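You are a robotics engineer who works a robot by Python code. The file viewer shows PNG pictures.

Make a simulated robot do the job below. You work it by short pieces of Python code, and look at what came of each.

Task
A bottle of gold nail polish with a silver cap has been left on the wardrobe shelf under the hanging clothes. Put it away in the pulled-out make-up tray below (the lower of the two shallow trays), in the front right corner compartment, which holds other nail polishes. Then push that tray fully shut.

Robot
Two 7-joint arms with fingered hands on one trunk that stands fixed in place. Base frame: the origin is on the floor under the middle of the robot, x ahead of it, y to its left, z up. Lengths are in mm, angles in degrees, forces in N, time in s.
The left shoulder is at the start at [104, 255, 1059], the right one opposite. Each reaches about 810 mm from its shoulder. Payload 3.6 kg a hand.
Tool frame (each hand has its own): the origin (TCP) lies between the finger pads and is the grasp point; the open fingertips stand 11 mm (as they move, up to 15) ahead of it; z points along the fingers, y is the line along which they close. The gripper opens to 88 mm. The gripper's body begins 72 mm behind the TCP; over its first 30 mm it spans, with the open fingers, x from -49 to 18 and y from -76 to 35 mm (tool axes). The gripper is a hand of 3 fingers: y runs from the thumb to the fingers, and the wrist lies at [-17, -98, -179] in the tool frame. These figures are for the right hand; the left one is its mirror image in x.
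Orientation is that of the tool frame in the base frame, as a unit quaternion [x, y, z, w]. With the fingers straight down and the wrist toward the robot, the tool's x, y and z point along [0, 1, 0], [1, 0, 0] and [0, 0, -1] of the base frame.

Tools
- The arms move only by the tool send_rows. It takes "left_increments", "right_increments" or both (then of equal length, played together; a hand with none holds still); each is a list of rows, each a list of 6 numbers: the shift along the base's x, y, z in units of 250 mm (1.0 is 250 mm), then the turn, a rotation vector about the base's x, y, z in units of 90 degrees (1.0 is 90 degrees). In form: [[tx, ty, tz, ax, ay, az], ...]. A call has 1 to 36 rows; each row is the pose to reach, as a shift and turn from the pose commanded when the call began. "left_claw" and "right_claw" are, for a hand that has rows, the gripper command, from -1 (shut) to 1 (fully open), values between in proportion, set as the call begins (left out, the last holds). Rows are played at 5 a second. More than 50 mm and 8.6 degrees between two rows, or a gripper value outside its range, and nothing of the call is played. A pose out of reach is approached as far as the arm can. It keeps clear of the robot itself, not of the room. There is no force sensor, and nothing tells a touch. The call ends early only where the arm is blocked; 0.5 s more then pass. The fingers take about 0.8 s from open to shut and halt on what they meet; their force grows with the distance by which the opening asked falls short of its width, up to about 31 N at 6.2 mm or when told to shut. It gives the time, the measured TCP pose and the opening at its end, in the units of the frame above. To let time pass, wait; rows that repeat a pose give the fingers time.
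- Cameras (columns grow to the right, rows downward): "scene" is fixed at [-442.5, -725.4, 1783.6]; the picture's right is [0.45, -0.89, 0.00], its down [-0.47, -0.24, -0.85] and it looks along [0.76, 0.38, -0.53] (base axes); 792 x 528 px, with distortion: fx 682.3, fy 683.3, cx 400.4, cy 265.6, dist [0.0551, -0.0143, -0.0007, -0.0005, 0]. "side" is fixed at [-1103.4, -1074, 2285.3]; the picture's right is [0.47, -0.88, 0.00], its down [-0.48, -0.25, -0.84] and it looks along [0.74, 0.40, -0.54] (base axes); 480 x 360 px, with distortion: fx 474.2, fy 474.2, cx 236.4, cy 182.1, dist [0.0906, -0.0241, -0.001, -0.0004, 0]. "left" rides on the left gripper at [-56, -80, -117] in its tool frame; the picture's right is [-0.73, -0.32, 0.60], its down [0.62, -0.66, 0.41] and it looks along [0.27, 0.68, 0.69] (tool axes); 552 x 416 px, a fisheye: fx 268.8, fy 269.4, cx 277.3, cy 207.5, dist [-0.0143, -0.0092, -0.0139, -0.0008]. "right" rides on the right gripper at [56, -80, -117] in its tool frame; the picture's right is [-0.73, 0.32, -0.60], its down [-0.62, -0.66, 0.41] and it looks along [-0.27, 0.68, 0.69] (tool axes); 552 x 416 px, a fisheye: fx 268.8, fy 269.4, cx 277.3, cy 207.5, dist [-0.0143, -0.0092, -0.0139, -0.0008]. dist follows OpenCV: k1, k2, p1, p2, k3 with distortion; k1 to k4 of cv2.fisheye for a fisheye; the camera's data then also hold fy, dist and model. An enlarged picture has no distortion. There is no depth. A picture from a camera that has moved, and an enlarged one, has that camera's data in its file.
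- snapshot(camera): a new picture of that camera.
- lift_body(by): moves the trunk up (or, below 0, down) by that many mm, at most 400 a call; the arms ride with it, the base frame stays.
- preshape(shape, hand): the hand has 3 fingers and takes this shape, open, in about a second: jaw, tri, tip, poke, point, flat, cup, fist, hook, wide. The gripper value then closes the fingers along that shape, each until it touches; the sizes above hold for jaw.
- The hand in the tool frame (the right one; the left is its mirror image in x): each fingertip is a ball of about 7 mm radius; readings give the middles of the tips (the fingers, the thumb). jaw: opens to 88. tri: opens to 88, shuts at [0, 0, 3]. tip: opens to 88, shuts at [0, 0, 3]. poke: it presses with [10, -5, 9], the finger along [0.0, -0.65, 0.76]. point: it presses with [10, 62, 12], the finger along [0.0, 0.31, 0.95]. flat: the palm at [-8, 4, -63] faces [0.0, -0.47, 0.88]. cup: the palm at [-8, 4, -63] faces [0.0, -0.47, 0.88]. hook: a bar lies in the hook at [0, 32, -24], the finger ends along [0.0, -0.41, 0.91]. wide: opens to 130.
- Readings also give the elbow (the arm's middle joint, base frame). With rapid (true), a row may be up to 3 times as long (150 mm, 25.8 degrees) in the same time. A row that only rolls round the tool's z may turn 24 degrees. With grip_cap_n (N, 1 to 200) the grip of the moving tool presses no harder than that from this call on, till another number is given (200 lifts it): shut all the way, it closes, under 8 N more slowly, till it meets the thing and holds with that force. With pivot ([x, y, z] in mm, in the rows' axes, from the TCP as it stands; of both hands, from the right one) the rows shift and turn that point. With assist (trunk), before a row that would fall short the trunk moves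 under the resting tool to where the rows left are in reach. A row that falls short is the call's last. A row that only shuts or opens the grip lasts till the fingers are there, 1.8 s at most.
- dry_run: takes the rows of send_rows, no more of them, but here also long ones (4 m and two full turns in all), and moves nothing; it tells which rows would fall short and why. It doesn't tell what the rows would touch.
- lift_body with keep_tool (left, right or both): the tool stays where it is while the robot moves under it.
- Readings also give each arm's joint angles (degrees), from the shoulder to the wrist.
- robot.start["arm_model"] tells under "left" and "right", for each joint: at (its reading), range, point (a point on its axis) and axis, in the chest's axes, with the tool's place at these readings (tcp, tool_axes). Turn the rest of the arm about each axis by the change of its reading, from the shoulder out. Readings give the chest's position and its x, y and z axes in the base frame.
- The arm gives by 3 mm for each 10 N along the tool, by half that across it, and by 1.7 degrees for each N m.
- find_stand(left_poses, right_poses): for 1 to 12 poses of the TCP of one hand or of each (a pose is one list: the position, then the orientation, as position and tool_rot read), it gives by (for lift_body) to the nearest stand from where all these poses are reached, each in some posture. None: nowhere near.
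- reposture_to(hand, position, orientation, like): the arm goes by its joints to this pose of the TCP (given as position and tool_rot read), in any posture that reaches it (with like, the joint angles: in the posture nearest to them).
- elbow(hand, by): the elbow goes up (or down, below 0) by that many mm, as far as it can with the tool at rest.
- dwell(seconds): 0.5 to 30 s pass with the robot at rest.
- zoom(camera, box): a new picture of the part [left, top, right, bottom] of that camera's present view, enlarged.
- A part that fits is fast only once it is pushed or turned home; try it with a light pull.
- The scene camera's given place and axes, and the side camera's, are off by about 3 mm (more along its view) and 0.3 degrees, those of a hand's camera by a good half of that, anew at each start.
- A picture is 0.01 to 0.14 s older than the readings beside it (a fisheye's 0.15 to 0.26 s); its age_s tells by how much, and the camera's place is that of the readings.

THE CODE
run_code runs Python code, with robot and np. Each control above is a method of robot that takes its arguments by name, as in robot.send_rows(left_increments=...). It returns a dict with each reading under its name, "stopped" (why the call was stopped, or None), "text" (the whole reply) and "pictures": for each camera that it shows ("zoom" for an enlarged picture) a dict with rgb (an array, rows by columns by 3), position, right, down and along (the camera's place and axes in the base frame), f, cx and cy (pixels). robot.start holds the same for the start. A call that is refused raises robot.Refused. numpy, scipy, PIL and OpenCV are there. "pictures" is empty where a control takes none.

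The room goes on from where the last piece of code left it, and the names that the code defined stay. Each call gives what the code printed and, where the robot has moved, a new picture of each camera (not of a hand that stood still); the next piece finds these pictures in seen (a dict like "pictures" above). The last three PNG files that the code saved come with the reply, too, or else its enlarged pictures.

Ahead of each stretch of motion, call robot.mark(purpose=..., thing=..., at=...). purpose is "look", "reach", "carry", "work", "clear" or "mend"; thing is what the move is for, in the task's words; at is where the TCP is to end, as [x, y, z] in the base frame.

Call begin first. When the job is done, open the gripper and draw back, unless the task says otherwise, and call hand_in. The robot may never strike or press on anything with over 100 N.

Request:
begin()

```text
The code runs in /workdir/runs/start0.
time_s: 0.0
left_position: [412.7, -19.6, 1375.5]
left_tool_rot: [0.707, 0.707, 0.0, 0.001]
left_gripper_width: 87.6
left_shape: jaw
left_fingertips: [[-10.3, 51.4, 3.0], [9.9, 51.9, 3.3], [-0.6, -51.4, 1.7]]
left_joint angles: [167.7, -12.5, -80.4, 27.2, 100.6, -115.3, 44.5]
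left_elbow: [226.1, 162.6, 1332.1]
right_position: [346.9, -455.5, 1362.2]
right_tool_rot: [0.707, 0.707, -0.001, -0.001]
right_gripper_width: 87.7
right_shape: jaw
right_fingertips: [[10.2, 50.7, 2.9], [-10.4, 50.8, 2.5], [0.5, -51.0, 0.7]]
right_joint angles: [19.8, 135.4, 40.7, 60.2, 123.7, -108.8, 3.2]
right_elbow: [96.3, -459.7, 1296.3]
trunk travel left (down, up): [-204.0, 553.0]
chest position: [87.1, -1.6, 1061.9]
chest axes: [[0.975, 0.0001, -0.2224], [0.0002, 1.0, 0.0014], [0.2224, -0.0014, 0.975]]
at 0 s; pictures: scene, right, left, side
```

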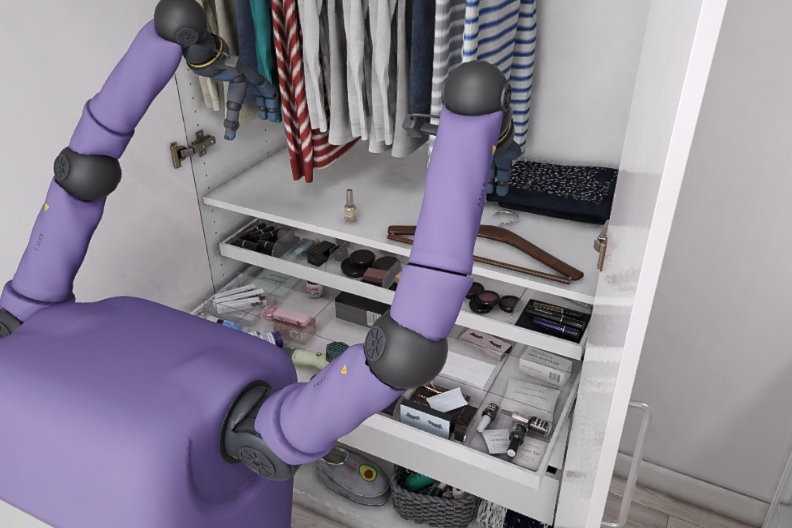

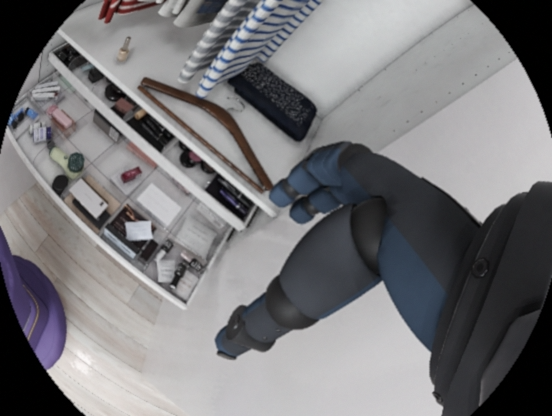

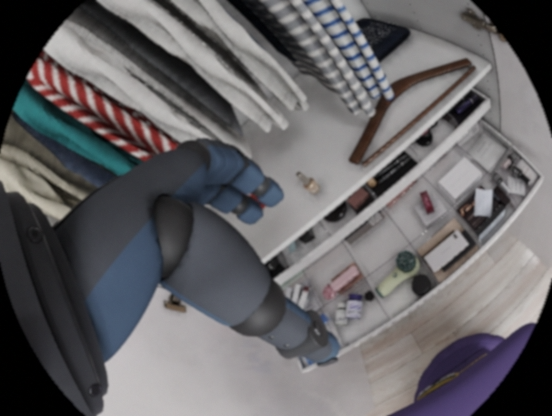

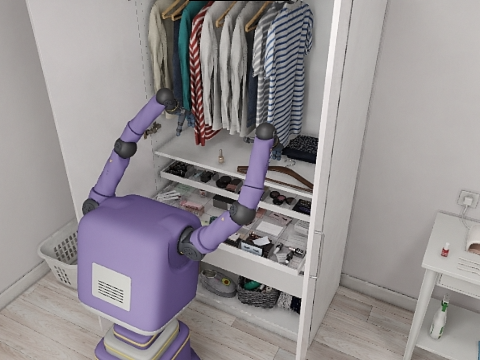

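```python
import numpy as np, cv2, json
from PIL import Image
print(robot.start.keys())
print(json.dumps(robot.start['arm_model'], indent=0)[:4000])
for c,p in robot.start['pictures'].items():
    print(c,{k:v for k,v in p.items() if k!='rgb'})
z1=robot.zoom(camera='scene',box=[310,170,400,240])
z2=robot.zoom(camera='scene',box=[430,340,600,500])
z3=robot.zoom(camera='scene',box=[180,150,620,520])
for z in (z1,z2,z3):
    print({k:(v if k!='rgb' else v.shape) for k,v in z['pictures']['zoom'].items()})
```

```text
dict_keys(['stopped', 'text', 'time_s', 'left_position', 'left_tool_rot', 'left_gripper_width', 'left_shape', 'left_fingertips', 'left_joint angles', 'left_elbow', 'right_position', 'right_tool_rot', 'right_gripper_width', 'right_shape', 'right_fingertips', 'right_joint angles', 'right_elbow', 'trunk travel left (down, up)', 'chest position', 'chest axes', 'pictures', 'arm_model'])
{
"left": {
"at": [
167.74,
-12.53,
-80.38,
27.21,
100.65,
-115.32,
44.49
],
"range": [
[
-66.0,
170.0
],
[
-23.0,
147.0
],
[
-147.0,
147.0
],
[
2.0,
144.0
],
[
-164.0,
164.0
],
[
-115.0,
115.0
],
[
-172.0,
172.0
]
],
"point": [
[
16.8,
188.0,
0.1
],
[
16.8,
256.1,
0.0
],
[
35.9,
235.9,
89.4
],
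[
74.5,
160.7,
292.9
],
[
90.6,
124.5,
381.1
],
[
107.5,
0.7,
531.9
],
[
149.7,
0.6,
496.6
]
],
"axis": [
[
-0.0003,
-1.0,
0.0013
],
[
-0.9778,
0.0006,
0.2095
],
[
-0.2044,
0.2158,
-0.9548
],
[
0.9564,
-0.1638,
-0.2418
],
[
-0.0864,
0.632,
-0.7701
],
[
-0.4508,
-0.7142,
-0.5355
],
[
-0.7661,
0.0017,
0.6427
]
],
"slides": [
false,
false,
false,
false,
false,
false,
false
],
"tcp": [
243.1,
-16.4,
379.6
],
"tool_axes": [
[
0.0006,
1.0,
-0.0019
],
[
0.9743,
-0.0002,
0.2251
],
[
0.2251,
-0.002,
-0.9743
]
]
},
"right": {
"at": [
19.81,
135.38,
40.7,
60.16,
123.71,
-108.81,
3.17
],
"range": [
[
-66.0,
170.0
],
[
-23.0,
147.0
],
[
-147.0,
147.0
],
[
2.0,
144.0
],
[
-164.0,
164.0
],
[
-115.0,
115.0
],
[
-172.0,
172.0
]
],
"point": [
[
16.7,
-185.1,
0.6
],
[
16.6,
-253.2,
0.7
],
[
-6.1,
-318.8,
63.4
],
[
-43.1,
-458.5,
229.8
],
[
-24.0,
-477.9,
322.5
],
[
46.7,
-467.3,
504.8
],
[
88.9,
-467.4,
469.5
]
],
"axis": [
[
-0.0003,
-1.0,
0.0013
],
[
-0.9398,
-0.0002,
-0.3417
],
[
-0.2434,
-0.7014,
0.6699
],
[
-0.7946,
0.5402,
0.2769
],
[
0.3613,
0.0543,
0.9309
],
[
0.0352,
-0.9984,
0.0445
],
[
0.7655,
-0.0017,
-0.6434
]
],
"slides": [
false,
false,
false,
false,
false,
false,
false
],
"tcp": [
182.2,
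-451.0,
352.3
],
"tool_axes": [
[
0.0004,
1.0,
-0.0022
],
[
0.9746,
0.0001,
0.2241
],
[
0.2241,
-0.0023,
-0.9746
]
]
}
}
scene {'position': array([-442.5, -725.4, 1783.6]), 'right': array([ 0.4476, -0.8942,  0.    ]), 'down': array([-0.4734, -0.237 , -0.8484]), 'along': array([ 0.7586,  0.3798, -0.5294]), 'f': 682.3, 'cx': 400.4, 'cy': 265.6, 'fy': 683.3, 'dist': array([ 0.0551, -0.0143, -0.0007, -0.0005,  0.    ]), 'model': 'radial', 'age_s': 0.069}
right {'position': array([ 268.8, -398.9, 1478.3]), 'right': array([ 0.3188, -0.7355,  0.5978]), 'down': array([-0.6654, -0.6228, -0.4114]), 'along': array([ 0.6749, -0.2667, -0.688 ]), 'f': 268.8, 'cx': 277.3, 'cy': 207.5, 'fy': 269.4, 'dist': array([-0.0143, -0.0092, -0.0139, -0.0008]), 'model': 'fisheye', 'age_s': 0.236}
left {'position': array([ 333.4,  -77. , 1492.1]), 'right': array([-0.3195, -0.7349, -0.5983]), 'down': array([-0.6646,  0.6238, -0.4112]), 'along': array([ 0.6754,  0.2663, -0.6877]), 'f': 268.8, 'cx': 277.3, 'cy': 207.5, 'fy': 269.4, 'dist': array([-0.0143, -0.0092, -0.0139, -0.0008]), 'model': 'fisheye', 'age_s': 0.214}
side {'position': array([-1103.4, -1074. ,  2285.3]), 'right': array([ 0.472 , -0.8816,  0.    ]), 'down': array([-0.4757, -0.2547, -0.8419]), 'along': array([ 0.7422,  0.3974, -0.5396]), 'f': 474.2, 'cx': 236.4, 'cy': 182.1, 'fy': 474.2, 'dist': array([ 0.0906, -0.0241, -0.001 , -0.0004,  0.    ]), 'model': 'radial', 'age_s': 0.102}
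{'position': array([-442.5, -725.4, 1783.6]), 'right': array([ 0.4476, -0.8942,  0.    ]), 'down': array([-0.4734, -0.237 , -0.8484]), 'along': array([ 0.7586,  0.3798, -0.5294]), 'f': 5121.0, 'cx': 736.3, 'cy': 715.2, 'age_s': 0.069, 'rgb': (524, 792, 3)}
{'position': array([-442.5, -725.4, 1783.6]), 'right': array([ 0.4476, -0.8942,  0.    ]), 'down': array([-0.4734, -0.237 , -0.8484]), 'along': array([ 0.7586,  0.3798, -0.5294]), 'f': 2250.5, 'cx': 19.6, 'cy': -244.1, 'age_s': 0.069, 'rgb': (524, 792, 3)}
{'position': array([-442.5, -725.4, 1783.6]), 'right': array([ 0.4476, -0.8942,  0.    ]), 'down': array([-0.4734, -0.237 , -0.8484]), 'along': array([ 0.7586,  0.3798, -0.5294]), 'f': 972.2, 'cx': 396.4, 'cy': 164.0, 'age_s': 0.069, 'rgb': (524, 792, 3)}
at 0 s; pictures: 002_zoom.png, 003_zoom.png, 004_zoom.png
```

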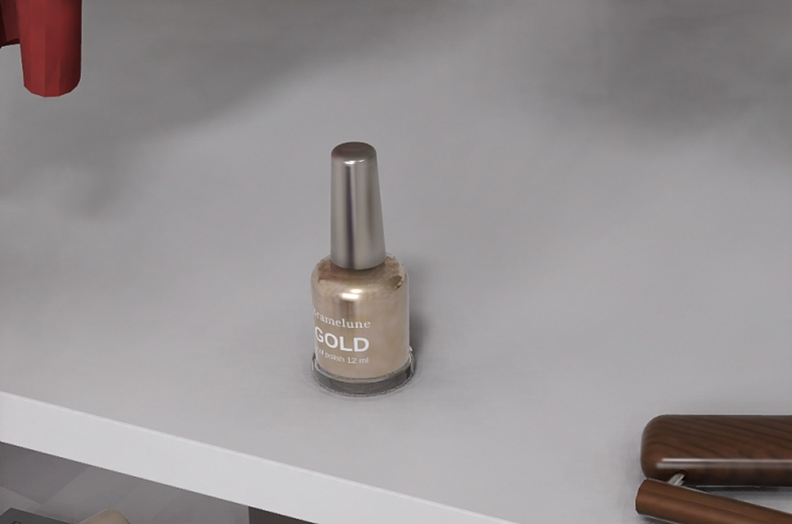

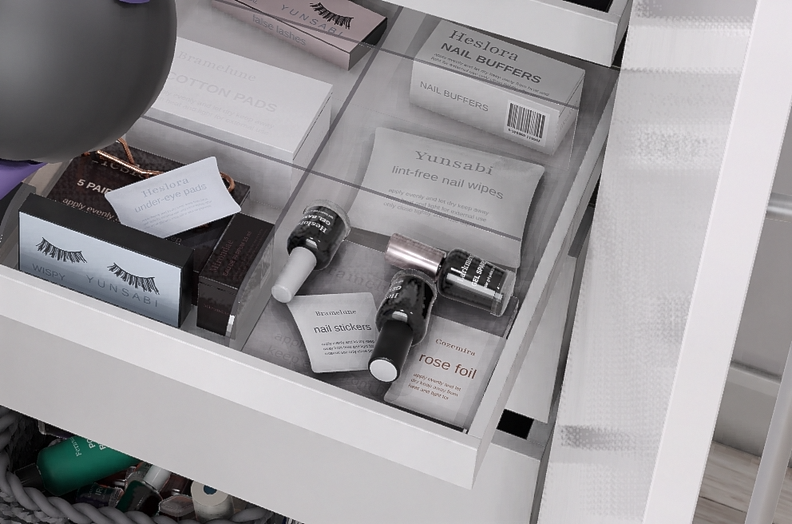

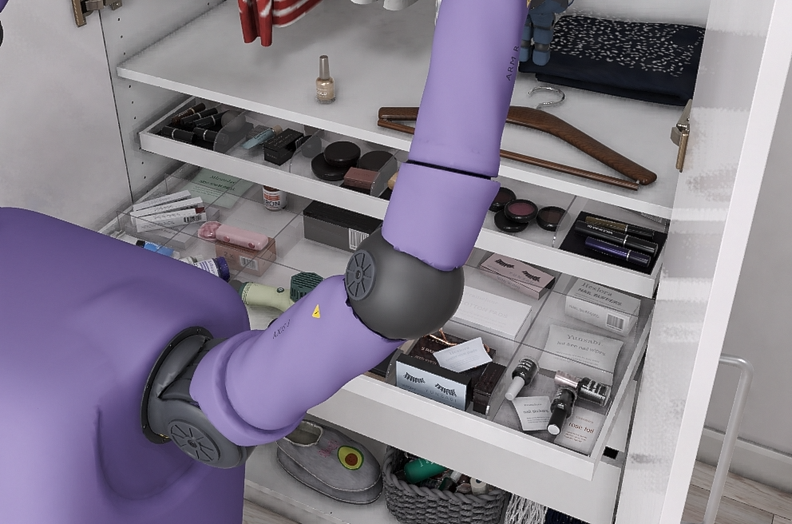

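```python
Z={}
def zm(name,cam,box):
    r=robot.zoom(camera=cam,box=box); p=r['pictures']['zoom']; Z[name]=p
    print(name,{k:(np.round(v,4).tolist() if isinstance(v,np.ndarray) and k!='rgb' else v) for k,v in p.items() if k!='rgb'}, p['rgb'].shape)
    return p
Z['s_bottle']=z1['pictures']['zoom'];Z['s_comp']=z2['pictures']['zoom'];Z['s_all']=z3['pictures']['zoom']
zm('l_bottle','left',[270,150,350,215])
zm('r_bottle','right',[85,20,165,80])
zm('r_comp','right',[120,210,240,320])
```

```text
l_bottle {'position': [333.4, -77.0, 1492.1], 'right': [-0.3195, -0.7349, -0.5983], 'down': [-0.6646, 0.6238, -0.4112], 'along': [0.6754, 0.2663, -0.6877], 'f': 1781.1, 'cx': 48.9, 'cy': 448.6, 'age_s': 0.214} (552, 552, 3)
r_bottle {'position': [268.8, -398.9, 1478.3], 'right': [0.3188, -0.7355, 0.5978], 'down': [-0.6654, -0.6228, -0.4114], 'along': [0.6749, -0.2667, -0.688], 'f': 736.5, 'cx': 912.1, 'cy': 923.5, 'age_s': 0.236} (552, 552, 3)
r_comp {'position': [268.8, -398.9, 1478.3], 'right': [0.3188, -0.7355, 0.5978], 'down': [-0.6654, -0.6228, -0.4114], 'along': [0.6749, -0.2667, -0.688], 'f': 943.3, 'cx': 683.8, 'cy': 27.5, 'age_s': 0.236} (552, 552, 3)
at 0 s; pictures: 005_zoom.png, 006_zoom.png, 007_zoom.png
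```

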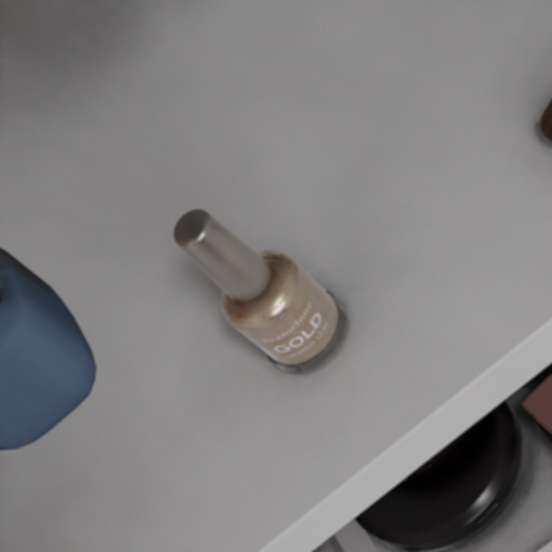

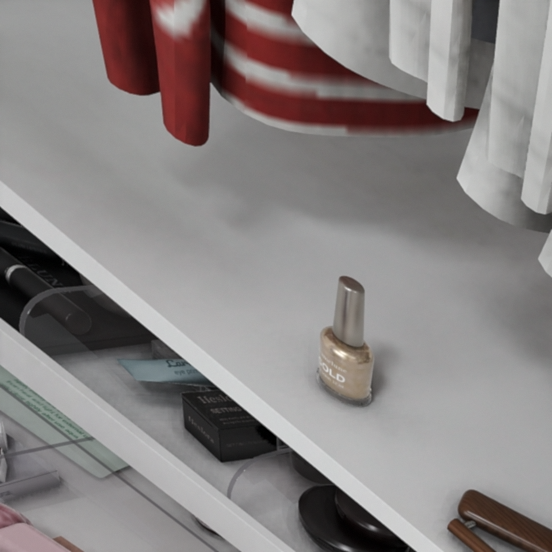

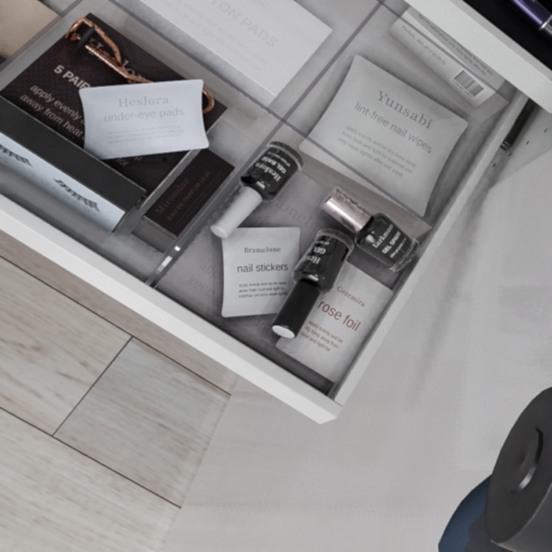

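```python
def ray(p,u,v):
    if 'dist' in p and p.get('model')=='fisheye':
        K=np.array([[p['f'],0,p['cx']],[0,p['fy'],p['cy']],[0,0,1.]])
        x,y=cv2.fisheye.undistortPoints(np.array([[[u,v]]],float),K,np.array(p['dist'],float))[0,0]
    elif 'dist' in p:
        K=np.array([[p['f'],0,p['cx']],[0,p['fy'],p['cy']],[0,0,1.]])
        x,y=cv2.undistortPoints(np.array([[[u,v]]],float),K,np.array(p['dist'],float))[0,0]
    else:
        x=(u-p['cx'])/p['f']; y=(v-p['cy'])/p['f']
    d=np.array(p['right'])*x+np.array(p['down'])*y+np.array(p['along'])
    return np.array(p['position'],float), d/np.linalg.norm(d)
def tri(*obs):
    A=np.zeros((3,3));b=np.zeros(3);rs=[]
    for p,u,v in obs:
        o,d=ray(p,u,v);M=np.eye(3)-np.outer(d,d);A+=M;b+=M@o;rs.append((o,d))
    X=np.linalg.solve(A,b)
    return X,[round(float(np.linalg.norm(np.cross(X-o,d))),1) for o,d in rs]
def onz(p,u,v,z):
    o,d=ray(p,u,v);return o+d*(z-o[2])/d[2]
def onx(p,u,v,x):
    o,d=ray(p,u,v);return o+d*(x-o[0])/d[0]
def proj(p,X):
    X=np.atleast_2d(np.array(X,float))-np.array(p['position'])
    C=np.stack([X@np.array(p['right']),X@np.array(p['down']),X@np.array(p['along'])],1)
    if 'dist' in p:
        K=np.array([[p['f'],0,p['cx']],[0,p['fy'],p['cy']],[0,0,1.]])
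        if p['model']=='fisheye':
            return cv2.fisheye.projectPoints(C[None],np.zeros(3),np.zeros(3),K,np.array(p['dist'],float))[0][0]
        return cv2.projectPoints(C,np.zeros(3),np.zeros(3),K,np.array(p['dist'],float))[0][:,0]
    return np.stack([C[:,0]/C[:,2]*p['f']+p['cx'],C[:,1]/C[:,2]*p['f']+p['cy']],1)
np.set_printoptions(precision=1,suppress=True)
print('cap top',tri((Z['s_bottle'],353,151),(Z['l_bottle'],191,226),(Z['r_bottle'],351,284)))
print('cap top LR',tri((Z['l_bottle'],191,226),(Z['r_bottle'],351,284)))
print('base',tri((Z['s_bottle'],363,371),(Z['l_bottle'],305,332),(Z['r_bottle'],345,388)))
print('tray corner top outer',tri((Z['s_comp'],477,449),(Z['r_comp'],335,417)))
print('tray corner inner',tri((Z['s_comp'],468,434),(Z['r_comp'],332,398)))
print('black cap end',tri((Z['s_comp'],382,369),(Z['r_comp'],284,331)))
print('white cap end',tri((Z['s_comp'],282,293),(Z['r_comp'],219,231)))
print('divider cross',tri((Z['s_comp'],307,170),(Z['r_comp'],283,121)))
print('sticker corner',tri((Z['s_comp'],314,372),(Z['r_comp'],223,316)))
print('sticker corner2',tri((Z['s_comp'],372,293),(Z['r_comp'],300,228)))
print('wipes corner',tri((Z['s_comp'],377,127),(Z['r_comp'],356,55)),tri((Z['s_comp'],544,167),(Z['r_comp'],467,122)))
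zm('l_comp','left',[470,130,552,220])
zm('l_all','left',[240,40,552,380])
zm('r_all','right',[0,0,330,330])
```

```text
cap top (array([ 740.4,   -6.5, 1114.7]), [5.1, 2.2, 4.5])
cap top LR (array([ 747. ,   -3.8, 1106. ]), [0.1, 0.1])
base (array([ 742.1,   -5.9, 1040.9]), [4.1, 2.1, 4.1])
tray corner top outer (array([ 453.8, -564.6,  775.1]), [1.7, 1.7])
tray corner inner (array([ 463.6, -556.4,  773.2]), [1.9, 1.9])
black cap end (array([ 479.8, -499.9,  783.6]), [0.5, 0.5])
white cap end (array([ 512.8, -424.8,  781. ]), [0.8, 0.8])
divider cross (array([ 590.4, -410.2,  811.5]), [0.5, 0.5])
sticker corner (array([ 470.9, -461.9,  771.4]), [0.5, 0.5])
sticker corner2 (array([ 551.9, -469.7,  765.8]), [1.2, 1.2])
wipes corner (array([ 695.6, -423. ,  769. ]), [1.6, 1.6]) (array([ 711.9, -532.9,  763.8]), [2.5, 2.5])
l_comp {'position': [333.4, -77.0, 1492.1], 'right': [-0.3195, -0.7349, -0.5983], 'down': [-0.6646, 0.6238, -0.4112], 'along': [0.6754, 0.2663, -0.6877], 'f': 247.6, 'cx': 20.8, 'cy': 530.9, 'age_s': 0.214} (552, 552, 3)
l_all {'position': [333.4, -77.0, 1492.1], 'right': [-0.3195, -0.7349, -0.5983], 'down': [-0.6646, 0.6238, -0.4112], 'along': [0.6754, 0.2663, -0.6877], 'f': 128.7, 'cx': 275.8, 'cy': 275.8, 'age_s': 0.214} (552, 552, 3)
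r_all {'position': [268.8, -398.9, 1478.3], 'right': [0.3188, -0.7355, 0.5978], 'down': [-0.6654, -0.6228, -0.4114], 'along': [0.6749, -0.2667, -0.688], 'f': 128.7, 'cx': 275.8, 'cy': 275.8, 'age_s': 0.236} (552, 552, 3)
at 0 s; pictures: 008_zoom.png, 009_zoom.png, 010_zoom.png
```

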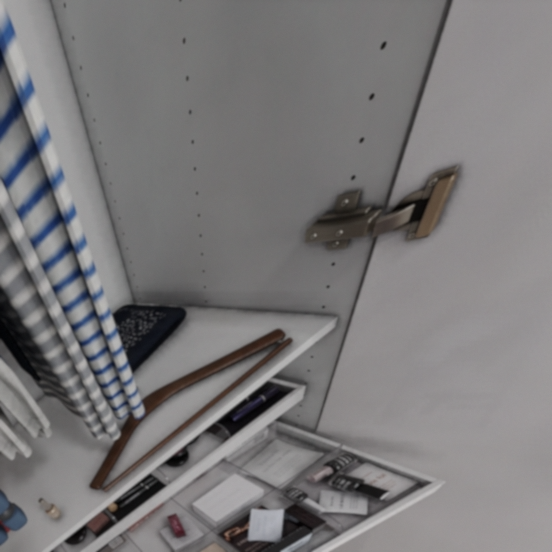

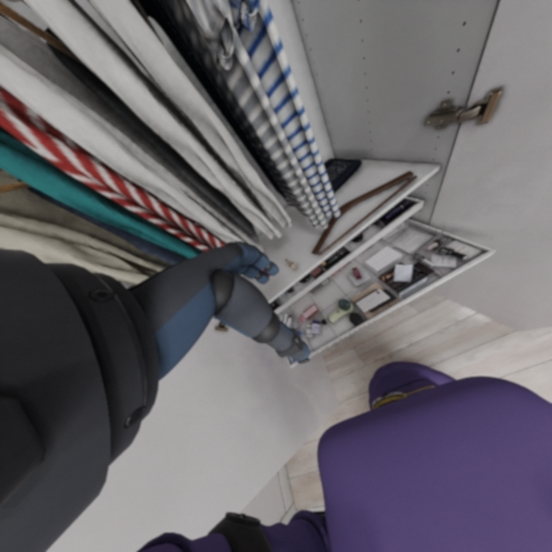

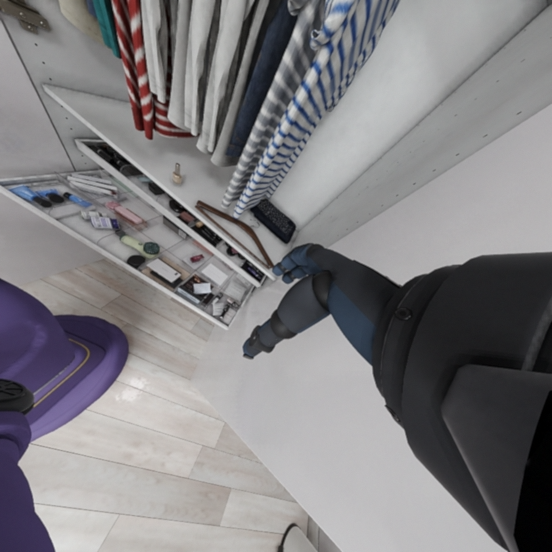

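```python
zm('s_rc','scene',[510,240,630,380])
zm('r_rc','right',[200,150,300,250])
zm('l_rc','left',[440,40,540,140])
```

```text
s_rc {'position': [-442.5, -725.4, 1783.6], 'right': [0.4476, -0.8942, 0.0], 'down': [-0.4734, -0.237, -0.8484], 'along': [0.7586, 0.3798, -0.5294], 'f': 2562.0, 'cx': -238.1, 'cy': 95.7, 'age_s': 0.069} (524, 792, 3)
r_rc {'position': [268.8, -398.9, 1478.3], 'right': [0.3188, -0.7355, 0.5978], 'down': [-0.6654, -0.6228, -0.4114], 'along': [0.6749, -0.2667, -0.688], 'f': 1424.4, 'cx': 429.3, 'cy': 318.3, 'age_s': 0.236} (552, 552, 3)
l_rc {'position': [333.4, -77.0, 1492.1], 'right': [-0.3195, -0.7349, -0.5983], 'down': [-0.6646, 0.6238, -0.4112], 'along': [0.6754, 0.2663, -0.6877], 'f': 298.9, 'cx': -89.1, 'cy': 640.8, 'age_s': 0.214} (552, 552, 3)
at 0 s; pictures: 011_zoom.png, 012_zoom.png, 013_zoom.png
```

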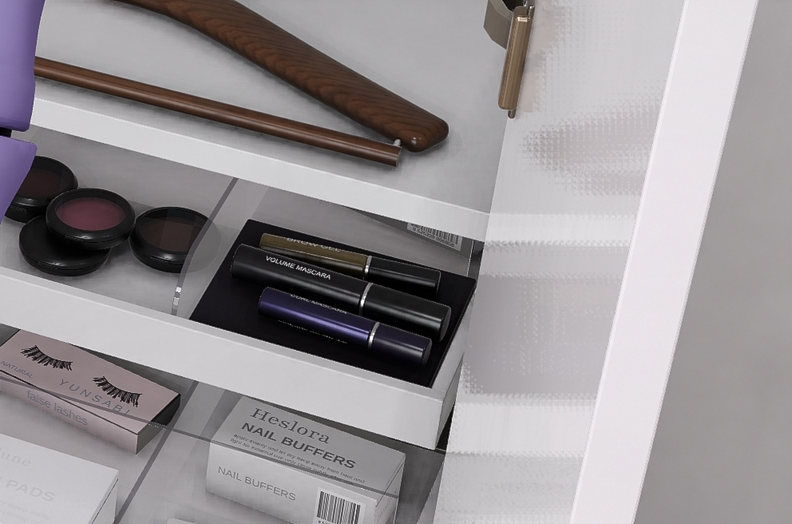

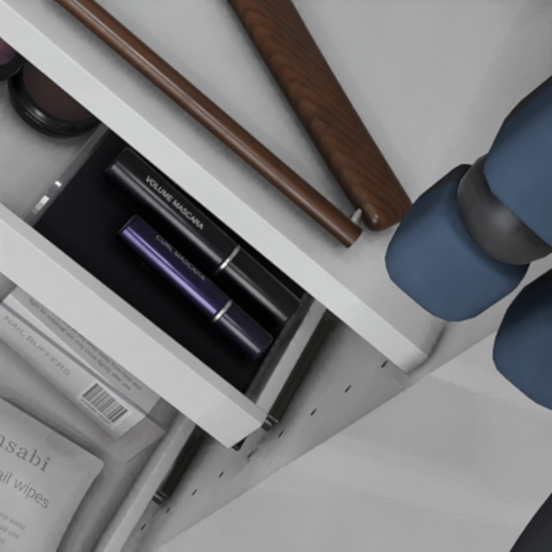

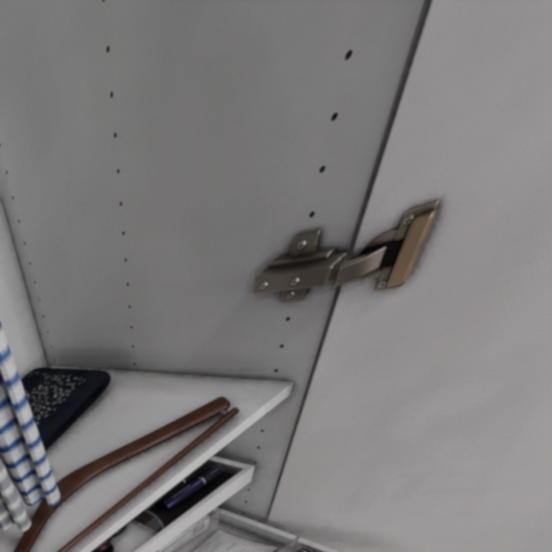

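```python
zm('s_lc','scene',[170,170,300,330])
zm('r_lc','right',[20,20,110,130])
zm('l_lc','left',[240,230,380,380])
```

```text
s_lc {'position': [-442.5, -725.4, 1783.6], 'right': [0.4476, -0.8942, 0.0], 'down': [-0.4734, -0.237, -0.8484], 'along': [0.7586, 0.3798, -0.5294], 'f': 2241.4, 'cx': 936.3, 'cy': 312.7, 'age_s': 0.069} (524, 792, 3)
r_lc {'position': [268.8, -398.9, 1478.3], 'right': [0.3188, -0.7355, 0.5978], 'down': [-0.6654, -0.6228, -0.4114], 'along': [0.6749, -0.2667, -0.688], 'f': 307.3, 'cx': 658.8, 'cy': 658.8, 'age_s': 0.236} (552, 552, 3)
l_lc {'position': [333.4, -77.0, 1492.1], 'right': [-0.3195, -0.7349, -0.5983], 'down': [-0.6646, 0.6238, -0.4112], 'along': [0.6754, 0.2663, -0.6877], 'f': 760.8, 'cx': 154.8, 'cy': -64.2, 'age_s': 0.214} (552, 552, 3)
at 0 s; pictures: 014_zoom.png, 015_zoom.png, 016_zoom.png
```

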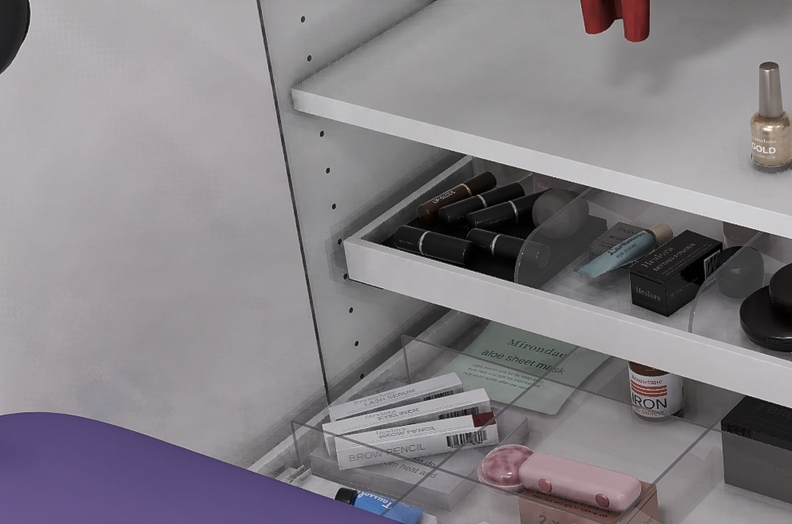

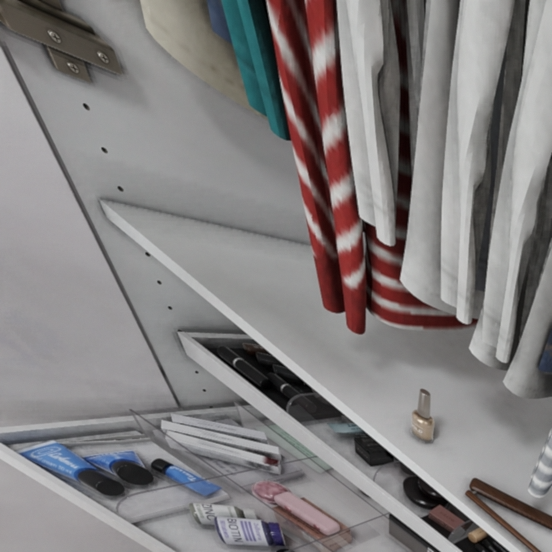

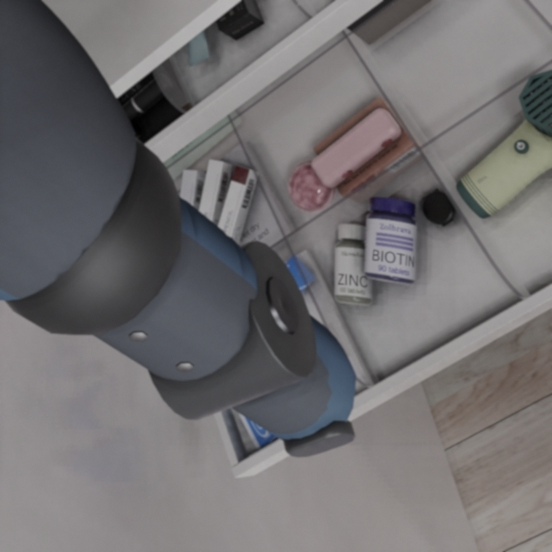

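```python
print('shelf R top corner',tri((Z['r_rc'],428,357),(Z['l_rc'],293,381)))
print('shelf L top corner',tri((Z['s_lc'],292,88),(Z['r_lc'],100,200)))
print('upper tray R top front',tri((Z['r_rc'],262,425),(Z['l_rc'],255,466),(Z['s_rc'],442,402)))
print('upper tray R bottom front',tri((Z['r_rc'],229,448),(Z['l_rc'],251,482),(Z['s_rc'],434,449)))
print('upper tray L top front',tri((Z['s_lc'],344,241),(Z['r_lc'],177,333)))
print('hanger pin',tri((Z['r_rc'],375,219),(Z['s_rc'],415,141)))
print('lower tray R corner',tri((Z['s_comp'],477,449),(Z['r_comp'],335,417),(Z['l_comp'],444,481)))
print('lower tray R corner bottom',tri((Z['s_comp'],472,489),(Z['r_comp'],320,423)))
print('lower tray L corner',onz(Z['l_lc'],232,470,775))
print('lower tray front edge', onz(Z['l_lc'],552,296,775), onz(Z['s_comp'],0,286,775), onz(Z['r_comp'],0,213,775))
for n,pts in [('s_lc',[(292,88),(792,212)]),('s_rc',[(40,86),(488,213)]),('s_bottle',[(0,391),(510,524)]),('l_bottle',[(258,552),(552,318)]),('r_bottle',[(0,181),(445,552)])]:
    for u,v in pts: print('shelf edge',n,onz(Z[n],u,v,1035))
zm('s_clothes','scene',[200,0,560,230])
zm('r_clothes','right',[80,0,330,130])
zm('l_clothes','left',[130,0,420,190])
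```

```text
shelf R top corner (array([ 679.5, -575.8, 1041.9]), [0.9, 0.9])
shelf L top corner (array([ 692. ,  379.4, 1033.5]), [6.0, 6.0])
upper tray R top front (array([ 694.7, -565.1,  906.7]), [1.7, 2.2, 3.1])
upper tray R bottom front (array([ 695. , -564.9,  872.7]), [1.4, 3.1, 3.9])
upper tray L top front (array([696.6, 355.4, 905.7]), [5.8, 5.8])
hanger pin (array([ 720.9, -524.6, 1047.4]), [3.4, 3.4])
lower tray R corner (array([ 450.4, -564.6,  779.7]), [2.1, 2.9, 1.9])
lower tray R corner bottom (array([ 454.1, -565.2,  741.7]), [1.7, 1.7])
lower tray L corner [455.3 358.4 775. ]
lower tray front edge [449.8  29.8 775. ] [ 447.1 -266.5  775. ] [ 451.9 -314.7  775. ]
shelf edge s_lc [ 698.7  387.5 1035. ]
shelf edge s_lc [ 701.9  -42.7 1035. ]
shelf edge s_rc [ 708.4 -321.9 1035. ]
shelf edge s_rc [ 695.4 -573.2 1035. ]
shelf edge s_bottle [ 697.2   98.2 1035. ]
shelf edge s_bottle [ 695.3  -81.4 1035. ]
shelf edge l_bottle [ 683.8   49.4 1035. ]
shelf edge l_bottle [ 684.   -69.8 1035. ]
shelf edge r_bottle [ 684.7  157.4 1035. ]
shelf edge r_bottle [ 685.7 -133.9 1035. ]
s_clothes {'position': [-442.5, -725.4, 1783.6], 'right': [0.4476, -0.8942, 0.0], 'down': [-0.4734, -0.237, -0.8484], 'along': [0.7586, 0.3798, -0.5294], 'f': 1507.3, 'cx': 440.2, 'cy': 585.1, 'age_s': 0.069} (524, 792, 3)
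r_clothes {'position': [268.8, -398.9, 1478.3], 'right': [0.3188, -0.7355, 0.5978], 'down': [-0.6654, -0.6228, -0.4114], 'along': [0.6749, -0.2667, -0.688], 'f': 229.7, 'cx': 492.5, 'cy': 492.5, 'age_s': 0.236} (552, 552, 3)
l_clothes {'position': [333.4, -77.0, 1492.1], 'right': [-0.3195, -0.7349, -0.5983], 'down': [-0.6646, 0.6238, -0.4112], 'along': [0.6754, 0.2663, -0.6877], 'f': 327.1, 'cx': 282.3, 'cy': 484.9, 'age_s': 0.214} (552, 552, 3)
at 0 s; pictures: 017_zoom.png, 018_zoom.png, 019_zoom.png
```

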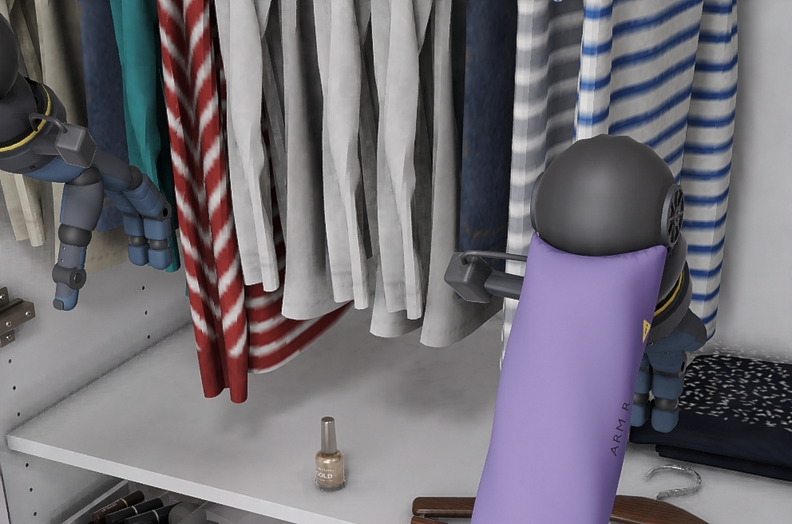

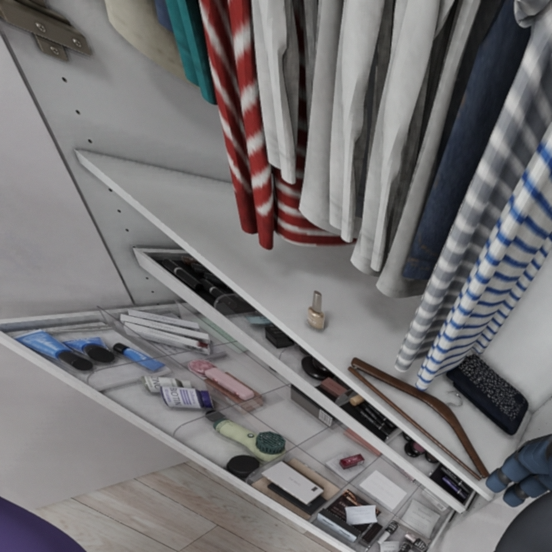

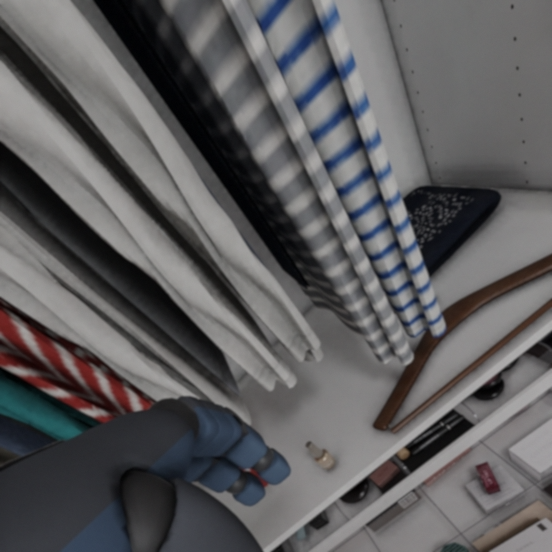

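```python
from scipy.optimize import least_squares
from scipy.spatial.transform import Rotation as R
obs={
'captop':[('s_bottle',353,151),('l_bottle',191,226),('r_bottle',351,284)],
'trayR':[('s_comp',477,449),('r_comp',335,417),('l_comp',444,481)],
'trayRin':[('s_comp',468,434),('r_comp',332,398)],
'blackcap':[('s_comp',382,369),('r_comp',284,331)],
'whitecap':[('s_comp',282,293),('r_comp',219,231)],
'cross':[('s_comp',307,170),('r_comp',283,121)],
'st1':[('s_comp',314,372),('r_comp',223,316)],
'st2':[('s_comp',372,293),('r_comp',300,228)],
'w1':[('s_comp',377,127),('r_comp',356,55)],
'w2':[('s_comp',544,167),('r_comp',467,122)],
'shelfR':[('r_rc',428,357),('l_rc',293,381)],
'shelfL':[('s_lc',292,88),('r_lc',100,200)],
'upR':[('r_rc',262,425),('l_rc',255,466),('s_rc',442,402)],
'upRb':[('r_rc',229,448),('l_rc',251,482),('s_rc',434,449)],
'upL':[('s_lc',344,241),('r_lc',177,333)],
'pin':[('r_rc',375,219),('s_rc',415,141)],
'trayRb':[('s_comp',472,489),('r_comp',320,423)],
}
def adj(p,c):
    q=dict(p); Rm=R.from_rotvec(np.radians(c[3:])).as_matrix()
    q['position']=np.array(p['position'])+c[:3]
    for k in('right','down','along'): q[k]=Rm@np.array(p[k])
    return q
cams=['s','l','r'];sig={'s':[3,3,3,.3,.3,.3],'l':[1.8]*3+[.18]*3,'r':[1.8]*3+[.18]*3}
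names=list(obs)
X0=[tri(*[(Z[n],u,v) for n,u,v in obs[k]])[0] for k in names]
def res(x):
    C={c:x[6*i:6*i+6] for i,c in enumerate(cams)};r=[]
    for c in cams: r+=list(C[c]/np.array(sig[c]))
    for j,k in enumerate(names):
        X=x[18+3*j:21+3*j]
        for n,u,v in obs[k]:
            r+=list((proj(adj(Z[n],C[n[0]]),X)[0]-[u,v])/1.5)
    return np.array(r)
s=least_squares(res,np.concatenate([np.zeros(18)]+X0),loss='soft_l1')
C={c:s.x[6*i:6*i+6] for i,c in enumerate(cams)}
print({c:np.round(C[c],2).tolist() for c in C}, np.sqrt(np.mean(s.fun[18:]**2)))
for j,k in enumerate(names): print(k,s.x[18+3*j:21+3*j])
A={n:adj(p,C[n[0]]) for n,p in Z.items()}
def T(*o): return tri(*[(A[n],u,v) for n,u,v in o])
print('base',T(('s_bottle',363,371),('l_bottle',305,332),('r_bottle',345,388)))
print('sleeve1',T(('s_clothes',361,306),('l_clothes',290,383),('r_clothes',347,242)))
print('sleeve2',T(('s_clothes',414,317),('l_clothes',316,358),('r_clothes',376,269)))
print('sleeve0',T(('s_clothes',270,289),('r_clothes',288,181)))
print('red',T(('s_clothes',238,400),('r_clothes',266,247)))
print('grey str',T(('l_clothes',407,362),('r_clothes',402,370)))
print('blue str',T(('l_clothes',438,334),('r_clothes',422,388)))
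print('hanger L',T(('l_clothes',380,425),('r_clothes',354,362),('s_clothes',415,503)))
```

```text
{'s': [0.38, 0.82, -1.33, -0.22, 0.3, -0.06], 'l': [0.82, 0.99, -0.84, 0.22, -0.1, 0.14], 'r': [-1.01, -1.5, 1.61, -0.04, 0.05, -0.03]} 0.304158467130067
captop [ 753.9    0.7 1101. ]
trayR [ 454.2 -569.   764.4]
trayRin [ 464.9 -560.6  761.1]
blackcap [ 482.2 -503.1  770. ]
whitecap [ 516.8 -426.9  765.2]
cross [ 597.5 -411.7  793.6]
st1 [ 473.3 -464.7  757.2]
st2 [ 556.5 -472.7  749.9]
w1 [ 706.1 -424.8  748.3]
w2 [ 720.1 -537.   746.4]
shelfR [ 689.8 -583.  1029.6]
shelfL [ 694.1  381.8 1025. ]
upR [ 703.9 -569.7  892.4]
upRb [ 704.2 -569.7  858.3]
upL [703.6 364.  891.5]
pin [ 729.  -528.  1035.6]
trayRb [ 455.1 -569.6  729.5]
base (array([ 756.5,    2. , 1024.4]), [0.2, 0.1, 0.2])
sleeve1 (array([ 741.5,  -49.9, 1232.6]), [4.2, 6.3, 3.3])
sleeve2 (array([ 753.8,  -99.3, 1226.8]), [3.5, 8.1, 4.8])
sleeve0 (array([ 748.1,   56.9, 1233.3]), [0.0, 0.0])
red (array([ 754.2,  109.4, 1099. ]), [0.2, 0.2])
grey str (array([ 762.4, -205.3, 1090.5]), [2.8, 2.8])
blue str (array([ 761.9, -264. , 1092. ]), [2.3, 2.3])
hanger L (array([ 734.5, -111.7, 1039.5]), [1.3, 2.5, 2.1])
at 0 s; pictures: none, as the robot has not moved
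```

```python
zm('s_comp2','scene',[468,392,560,472])
zm('r_comp2','right',[140,232,212,308])
A={n:adj(p,C[n[0]]) if n not in ('side',) else p for n,p in Z.items()}
def ortho(p,z,xr,yr,sc=4,grid=20):
    xs=np.arange(xr[1],xr[0],-1/sc); ys=np.arange(yr[1],yr[0],-1/sc)
    XX,YY=np.meshgrid(xs,ys,indexing='ij')
    P=np.stack([XX.ravel(),YY.ravel(),np.full(XX.size,z)],1)
    uv=proj(p,P).reshape(XX.shape+(2,)).astype(np.float32)
    im=cv2.remap(np.ascontiguousarray(p['rgb']),uv[...,0],uv[...,1],cv2.INTER_CUBIC)
    for x in range(int(np.ceil(xr[0]/grid)*grid),int(xr[1]),grid):
        r=int((xr[1]-x)*sc); cv2.line(im,(0,r),(12,r),(255,0,0),1); cv2.putText(im,str(x),(14,r+4),0,0.4,(255,0,0),1)
        for y in range(int(np.ceil(yr[0]/grid)*grid),int(yr[1]),grid):
            c=int((yr[1]-y)*sc); cv2.circle(im,(c,r),1,(255,0,0),-1)
    for y in range(int(np.ceil(yr[0]/grid)*grid),int(yr[1]),grid):
        c=int((yr[1]-y)*sc); cv2.line(im,(c,0),(c,12),(255,0,0),1); cv2.putText(im,str(y),(c-16,24),0,0.4,(255,0,0),1)
    return im
a=ortho(A['s_comp2'],745,(440,640),(-590,-390)); b=ortho(A['r_comp2'],745,(440,640),(-590,-390))
Image.fromarray(np.hstack([a,b])).save('ortho.png')
Image.fromarray(Z['s_comp2']['rgb']).save('a.png');Image.fromarray(Z['r_comp2']['rgb']).save('b.png')
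```

```text
s_comp2 {'position': [-442.5, -725.4, 1783.6], 'right': [0.4476, -0.8942, 0.0], 'down': [-0.4734, -0.237, -0.8484], 'along': [0.7586, 0.3798, -0.5294], 'f': 4501.1, 'cx': -350.3, 'cy': -829.7, 'age_s': 0.069} (524, 792, 3)
r_comp2 {'position': [268.8, -398.9, 1478.3], 'right': [0.3188, -0.7355, 0.5978], 'down': [-0.6654, -0.6228, -0.4114], 'along': [0.6749, -0.2667, -0.688], 'f': 1578.3, 'cx': 944.3, 'cy': -142.4, 'age_s': 0.236} (552, 552, 3)
at 0 s; pictures: ortho.png, a.png, b.png
```

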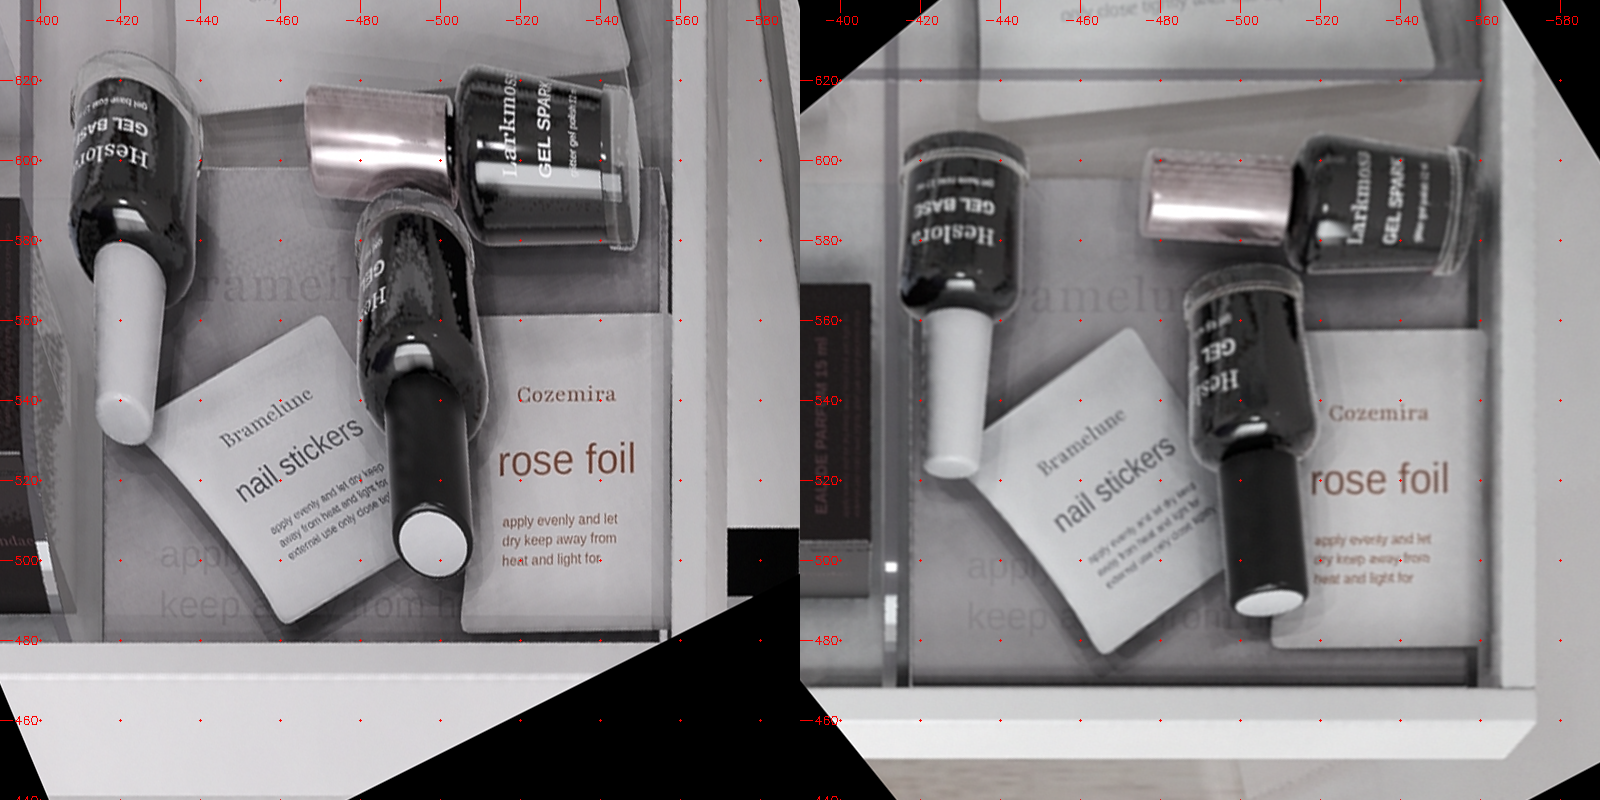

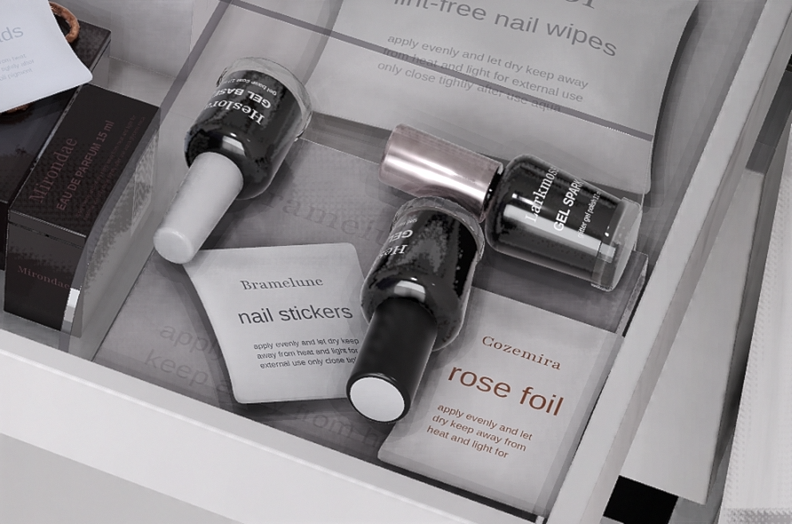

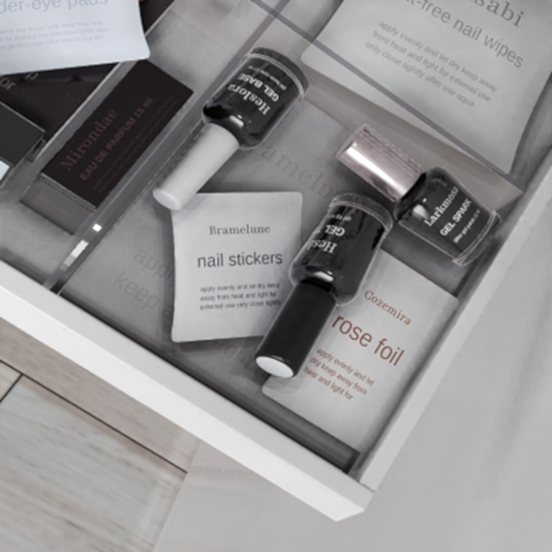

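```python
S=adj(robot.start['pictures']['scene'],C['s'])
for u,v in [(700,0),(583,520),(722,0),(607,520)]:
    o,d=ray(S,u,v); h=np.array([672,-600.]); dd=d[:2]/np.linalg.norm(d[:2]); t=np.linspace(300,1100,801)
    P=o[:2]+t[:,None]*dd; i=np.argmin(abs(np.linalg.norm(P-h,axis=1)-497)); print('door edge',P[i])
R0=R.from_matrix(np.array([[0,1,0],[1,0,0],[0,0,-1.]]).T)
def ori(tilt,yaw=0): return R.from_euler('z',yaw,degrees=True)*R.from_euler('y',-tilt,degrees=True)*R0
print(ori(20).as_matrix().round(2))
def pose(p,tilt,yaw=0): return list(map(float,p))+ori(tilt,yaw).as_quat().tolist()
for tilt in (0,10,15,20,25):
  for yaw in (0,15,30):
    r=robot.find_stand(right_poses=[pose([755,1,1087],tilt,yaw),pose([486,-434,807],tilt,0)])
    print(tilt,yaw,r['text'][:200].replace('\n',' | '))
```

```text
door edge [ 181.2 -679.4]
door edge [ 181.2 -678.7]
door edge [ 184.2 -695. ]
door edge [ 186.6 -706.5]
[[ 0.   0.9  0.3]
 [ 1.   0.   0. ]
 [ 0.   0.3 -0.9]]
0 0 by: None
0 15 by: None
0 30 by: None
10 0 by: None
10 15 by: None
10 30 by: None
15 0 by: None
15 15 by: None
15 30 by: None
20 0 by: None
20 15 by: 0.0
20 30 by: None
25 0 by: 0.0
25 15 by: 0.0
25 30 by: 0.0
at 0 s; pictures: scene, side
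```

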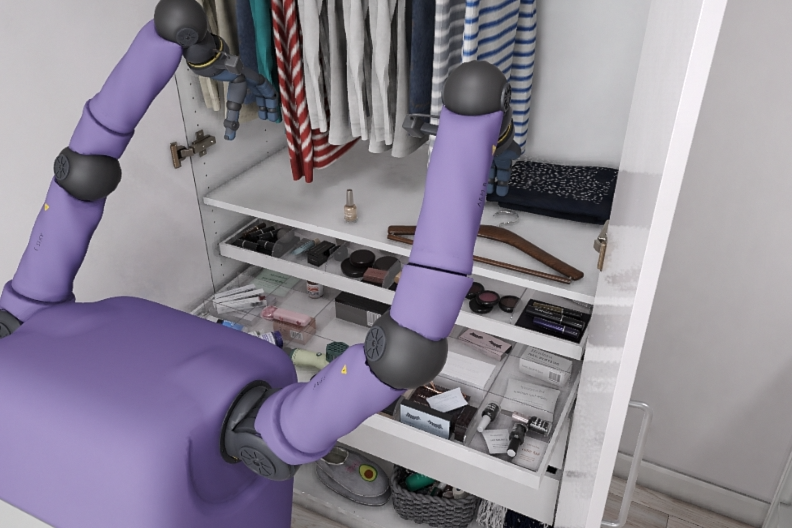

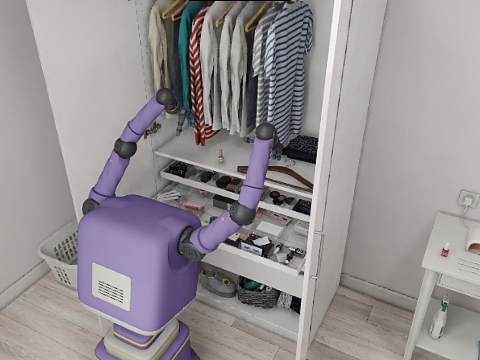

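```python
for tilt in (0,10,15,18):
  for yaw in (0,15,25):
    r=robot.find_stand(right_poses=[pose([755,1,1087],tilt,yaw)])
    print(tilt,yaw,r['text'][:200].replace('\n',' | '))
am=robot.start['arm_model']['right']
def fk(q,chest=None):
    ch=chest or (robot.start['chest position'],robot.start['chest axes'])
    Rc=np.array(ch[1]).T; pc=np.array(ch[0])
    Rm=np.eye(3);t=np.zeros(3);pts=[]
    for i in range(7):
        a=np.array(am['axis'][i]);a/=np.linalg.norm(a);p=np.array(am['point'][i])
        pts.append(Rc@(Rm@p+t)+pc)
        Ri=R.from_rotvec(a*np.radians(q[i]-am['at'][i])).as_matrix()
        t=Rm@(p-Ri@p)+t; Rm=Rm@Ri
    return Rc@(Rm@np.array(am['tcp'])+t)+pc, Rc@Rm@np.array(am['tool_axes']).T, np.array(pts)
p,M,pts=fk(robot.start['right_joint angles']);print(p,M.round(2),pts)
print('upper',np.linalg.norm(pts[3]-pts[1]),'fore',np.linalg.norm(pts[5]-pts[3]))
cur={'p':np.array(robot.start['right_position']),'R':R.from_quat(robot.start['right_tool_rot'])}
def rows_from(poses,p0=None,R0_=None):
    p0=cur['p'] if p0 is None else p0; Rr=cur['R'] if R0_ is None else R0_
    return [list((np.array(p)-p0)/250)+list((Rq*Rr.inv()).as_rotvec()/(np.pi/2)) for p,Rq in poses]
for tilt,yaw in [(20,15),(22,15),(25,15)]:
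    r=robot.dry_run(right_increments=rows_from([([560,-150,1180],ori(tilt,yaw)),([700,-15,1140],ori(tilt,yaw)),([755,1,1087],ori(tilt,yaw)),([755,1,1107],ori(tilt,yaw)),([600,-50,1110],ori(tilt,yaw)),([486,-434,900],ori(tilt,0)),([486,-434,807],ori(tilt,0))]))
    print(r['text']); print([k for k in r])
```

```text
0 0 by: None
0 15 by: None
0 25 by: None
10 0 by: None
10 15 by: None
10 25 by: None
15 0 by: None
15 15 by: None
15 25 by: None
18 0 by: None
18 15 by: None
18 25 by: None
[ 343.1 -452.9 1364.2] [[ 0.  1.  0.]
 [ 1. -0. -0.]
 [-0.  0. -1.]] [[ 103.5 -186.7 1058.5]
 [ 103.4 -254.8 1058.5]
 [  95.2 -320.5 1124.6]
 [  96.1 -460.3 1295. ]
 [ 135.4 -479.8 1381.1]
 [ 245.  -469.3 1543. ]
 [ 278.3 -469.4 1499.2]]
upper 313.3731872160553 fore 289.43714871651093
right hand would fall short: row 2, 3, 4, 5 (row 2: joint 2 at its end (1 is at the shoulder); short by 132.0 mm and 0.0 degrees; another posture of the arm reaches the last pose; with assist the robot looks for a place from which the rows are in reach)
right fingertips at the last pose, as now bent (base frame): [[534.0, -422.0, 823.0], [534.0, -442.0, 823.0], [438.0, -432.0, 790.0]]
['stopped', 'text', 'right hand would fall short', 'right fingertips at the last pose, as now bent (base frame)', 'pictures']
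right hand would fall short: row 2, 3, 4, 5 (row 2: joint 2 at its end (1 is at the shoulder); short by 126.0 mm and 0.0 degrees; another posture of the arm reaches the last pose; with assist the robot looks for a place from which the rows are in reach)
right fingertips at the last pose, as now bent (base frame): [[534.0, -422.0, 825.0], [534.0, -442.0, 825.0], [439.0, -432.0, 788.0]]
['stopped', 'text', 'right hand would fall short', 'right fingertips at the last pose, as now bent (base frame)', 'pictures']
right hand would fall short: row 2, 3, 4, 5 (row 2: joint 2 at its end (1 is at the shoulder); short by 119.0 mm and 0.0 degrees; another posture of the arm reaches the last pose; with assist the robot looks for a place from which the rows are in reach)
right fingertips at the last pose, as now bent (base frame): [[533.0, -422.0, 827.0], [533.0, -442.0, 827.0], [440.0, -432.0, 786.0]]
['stopped', 'text', 'right hand would fall short', 'right fingertips at the last pose, as now bent (base frame)', 'pictures']
at 0 s; pictures: scene, side
```

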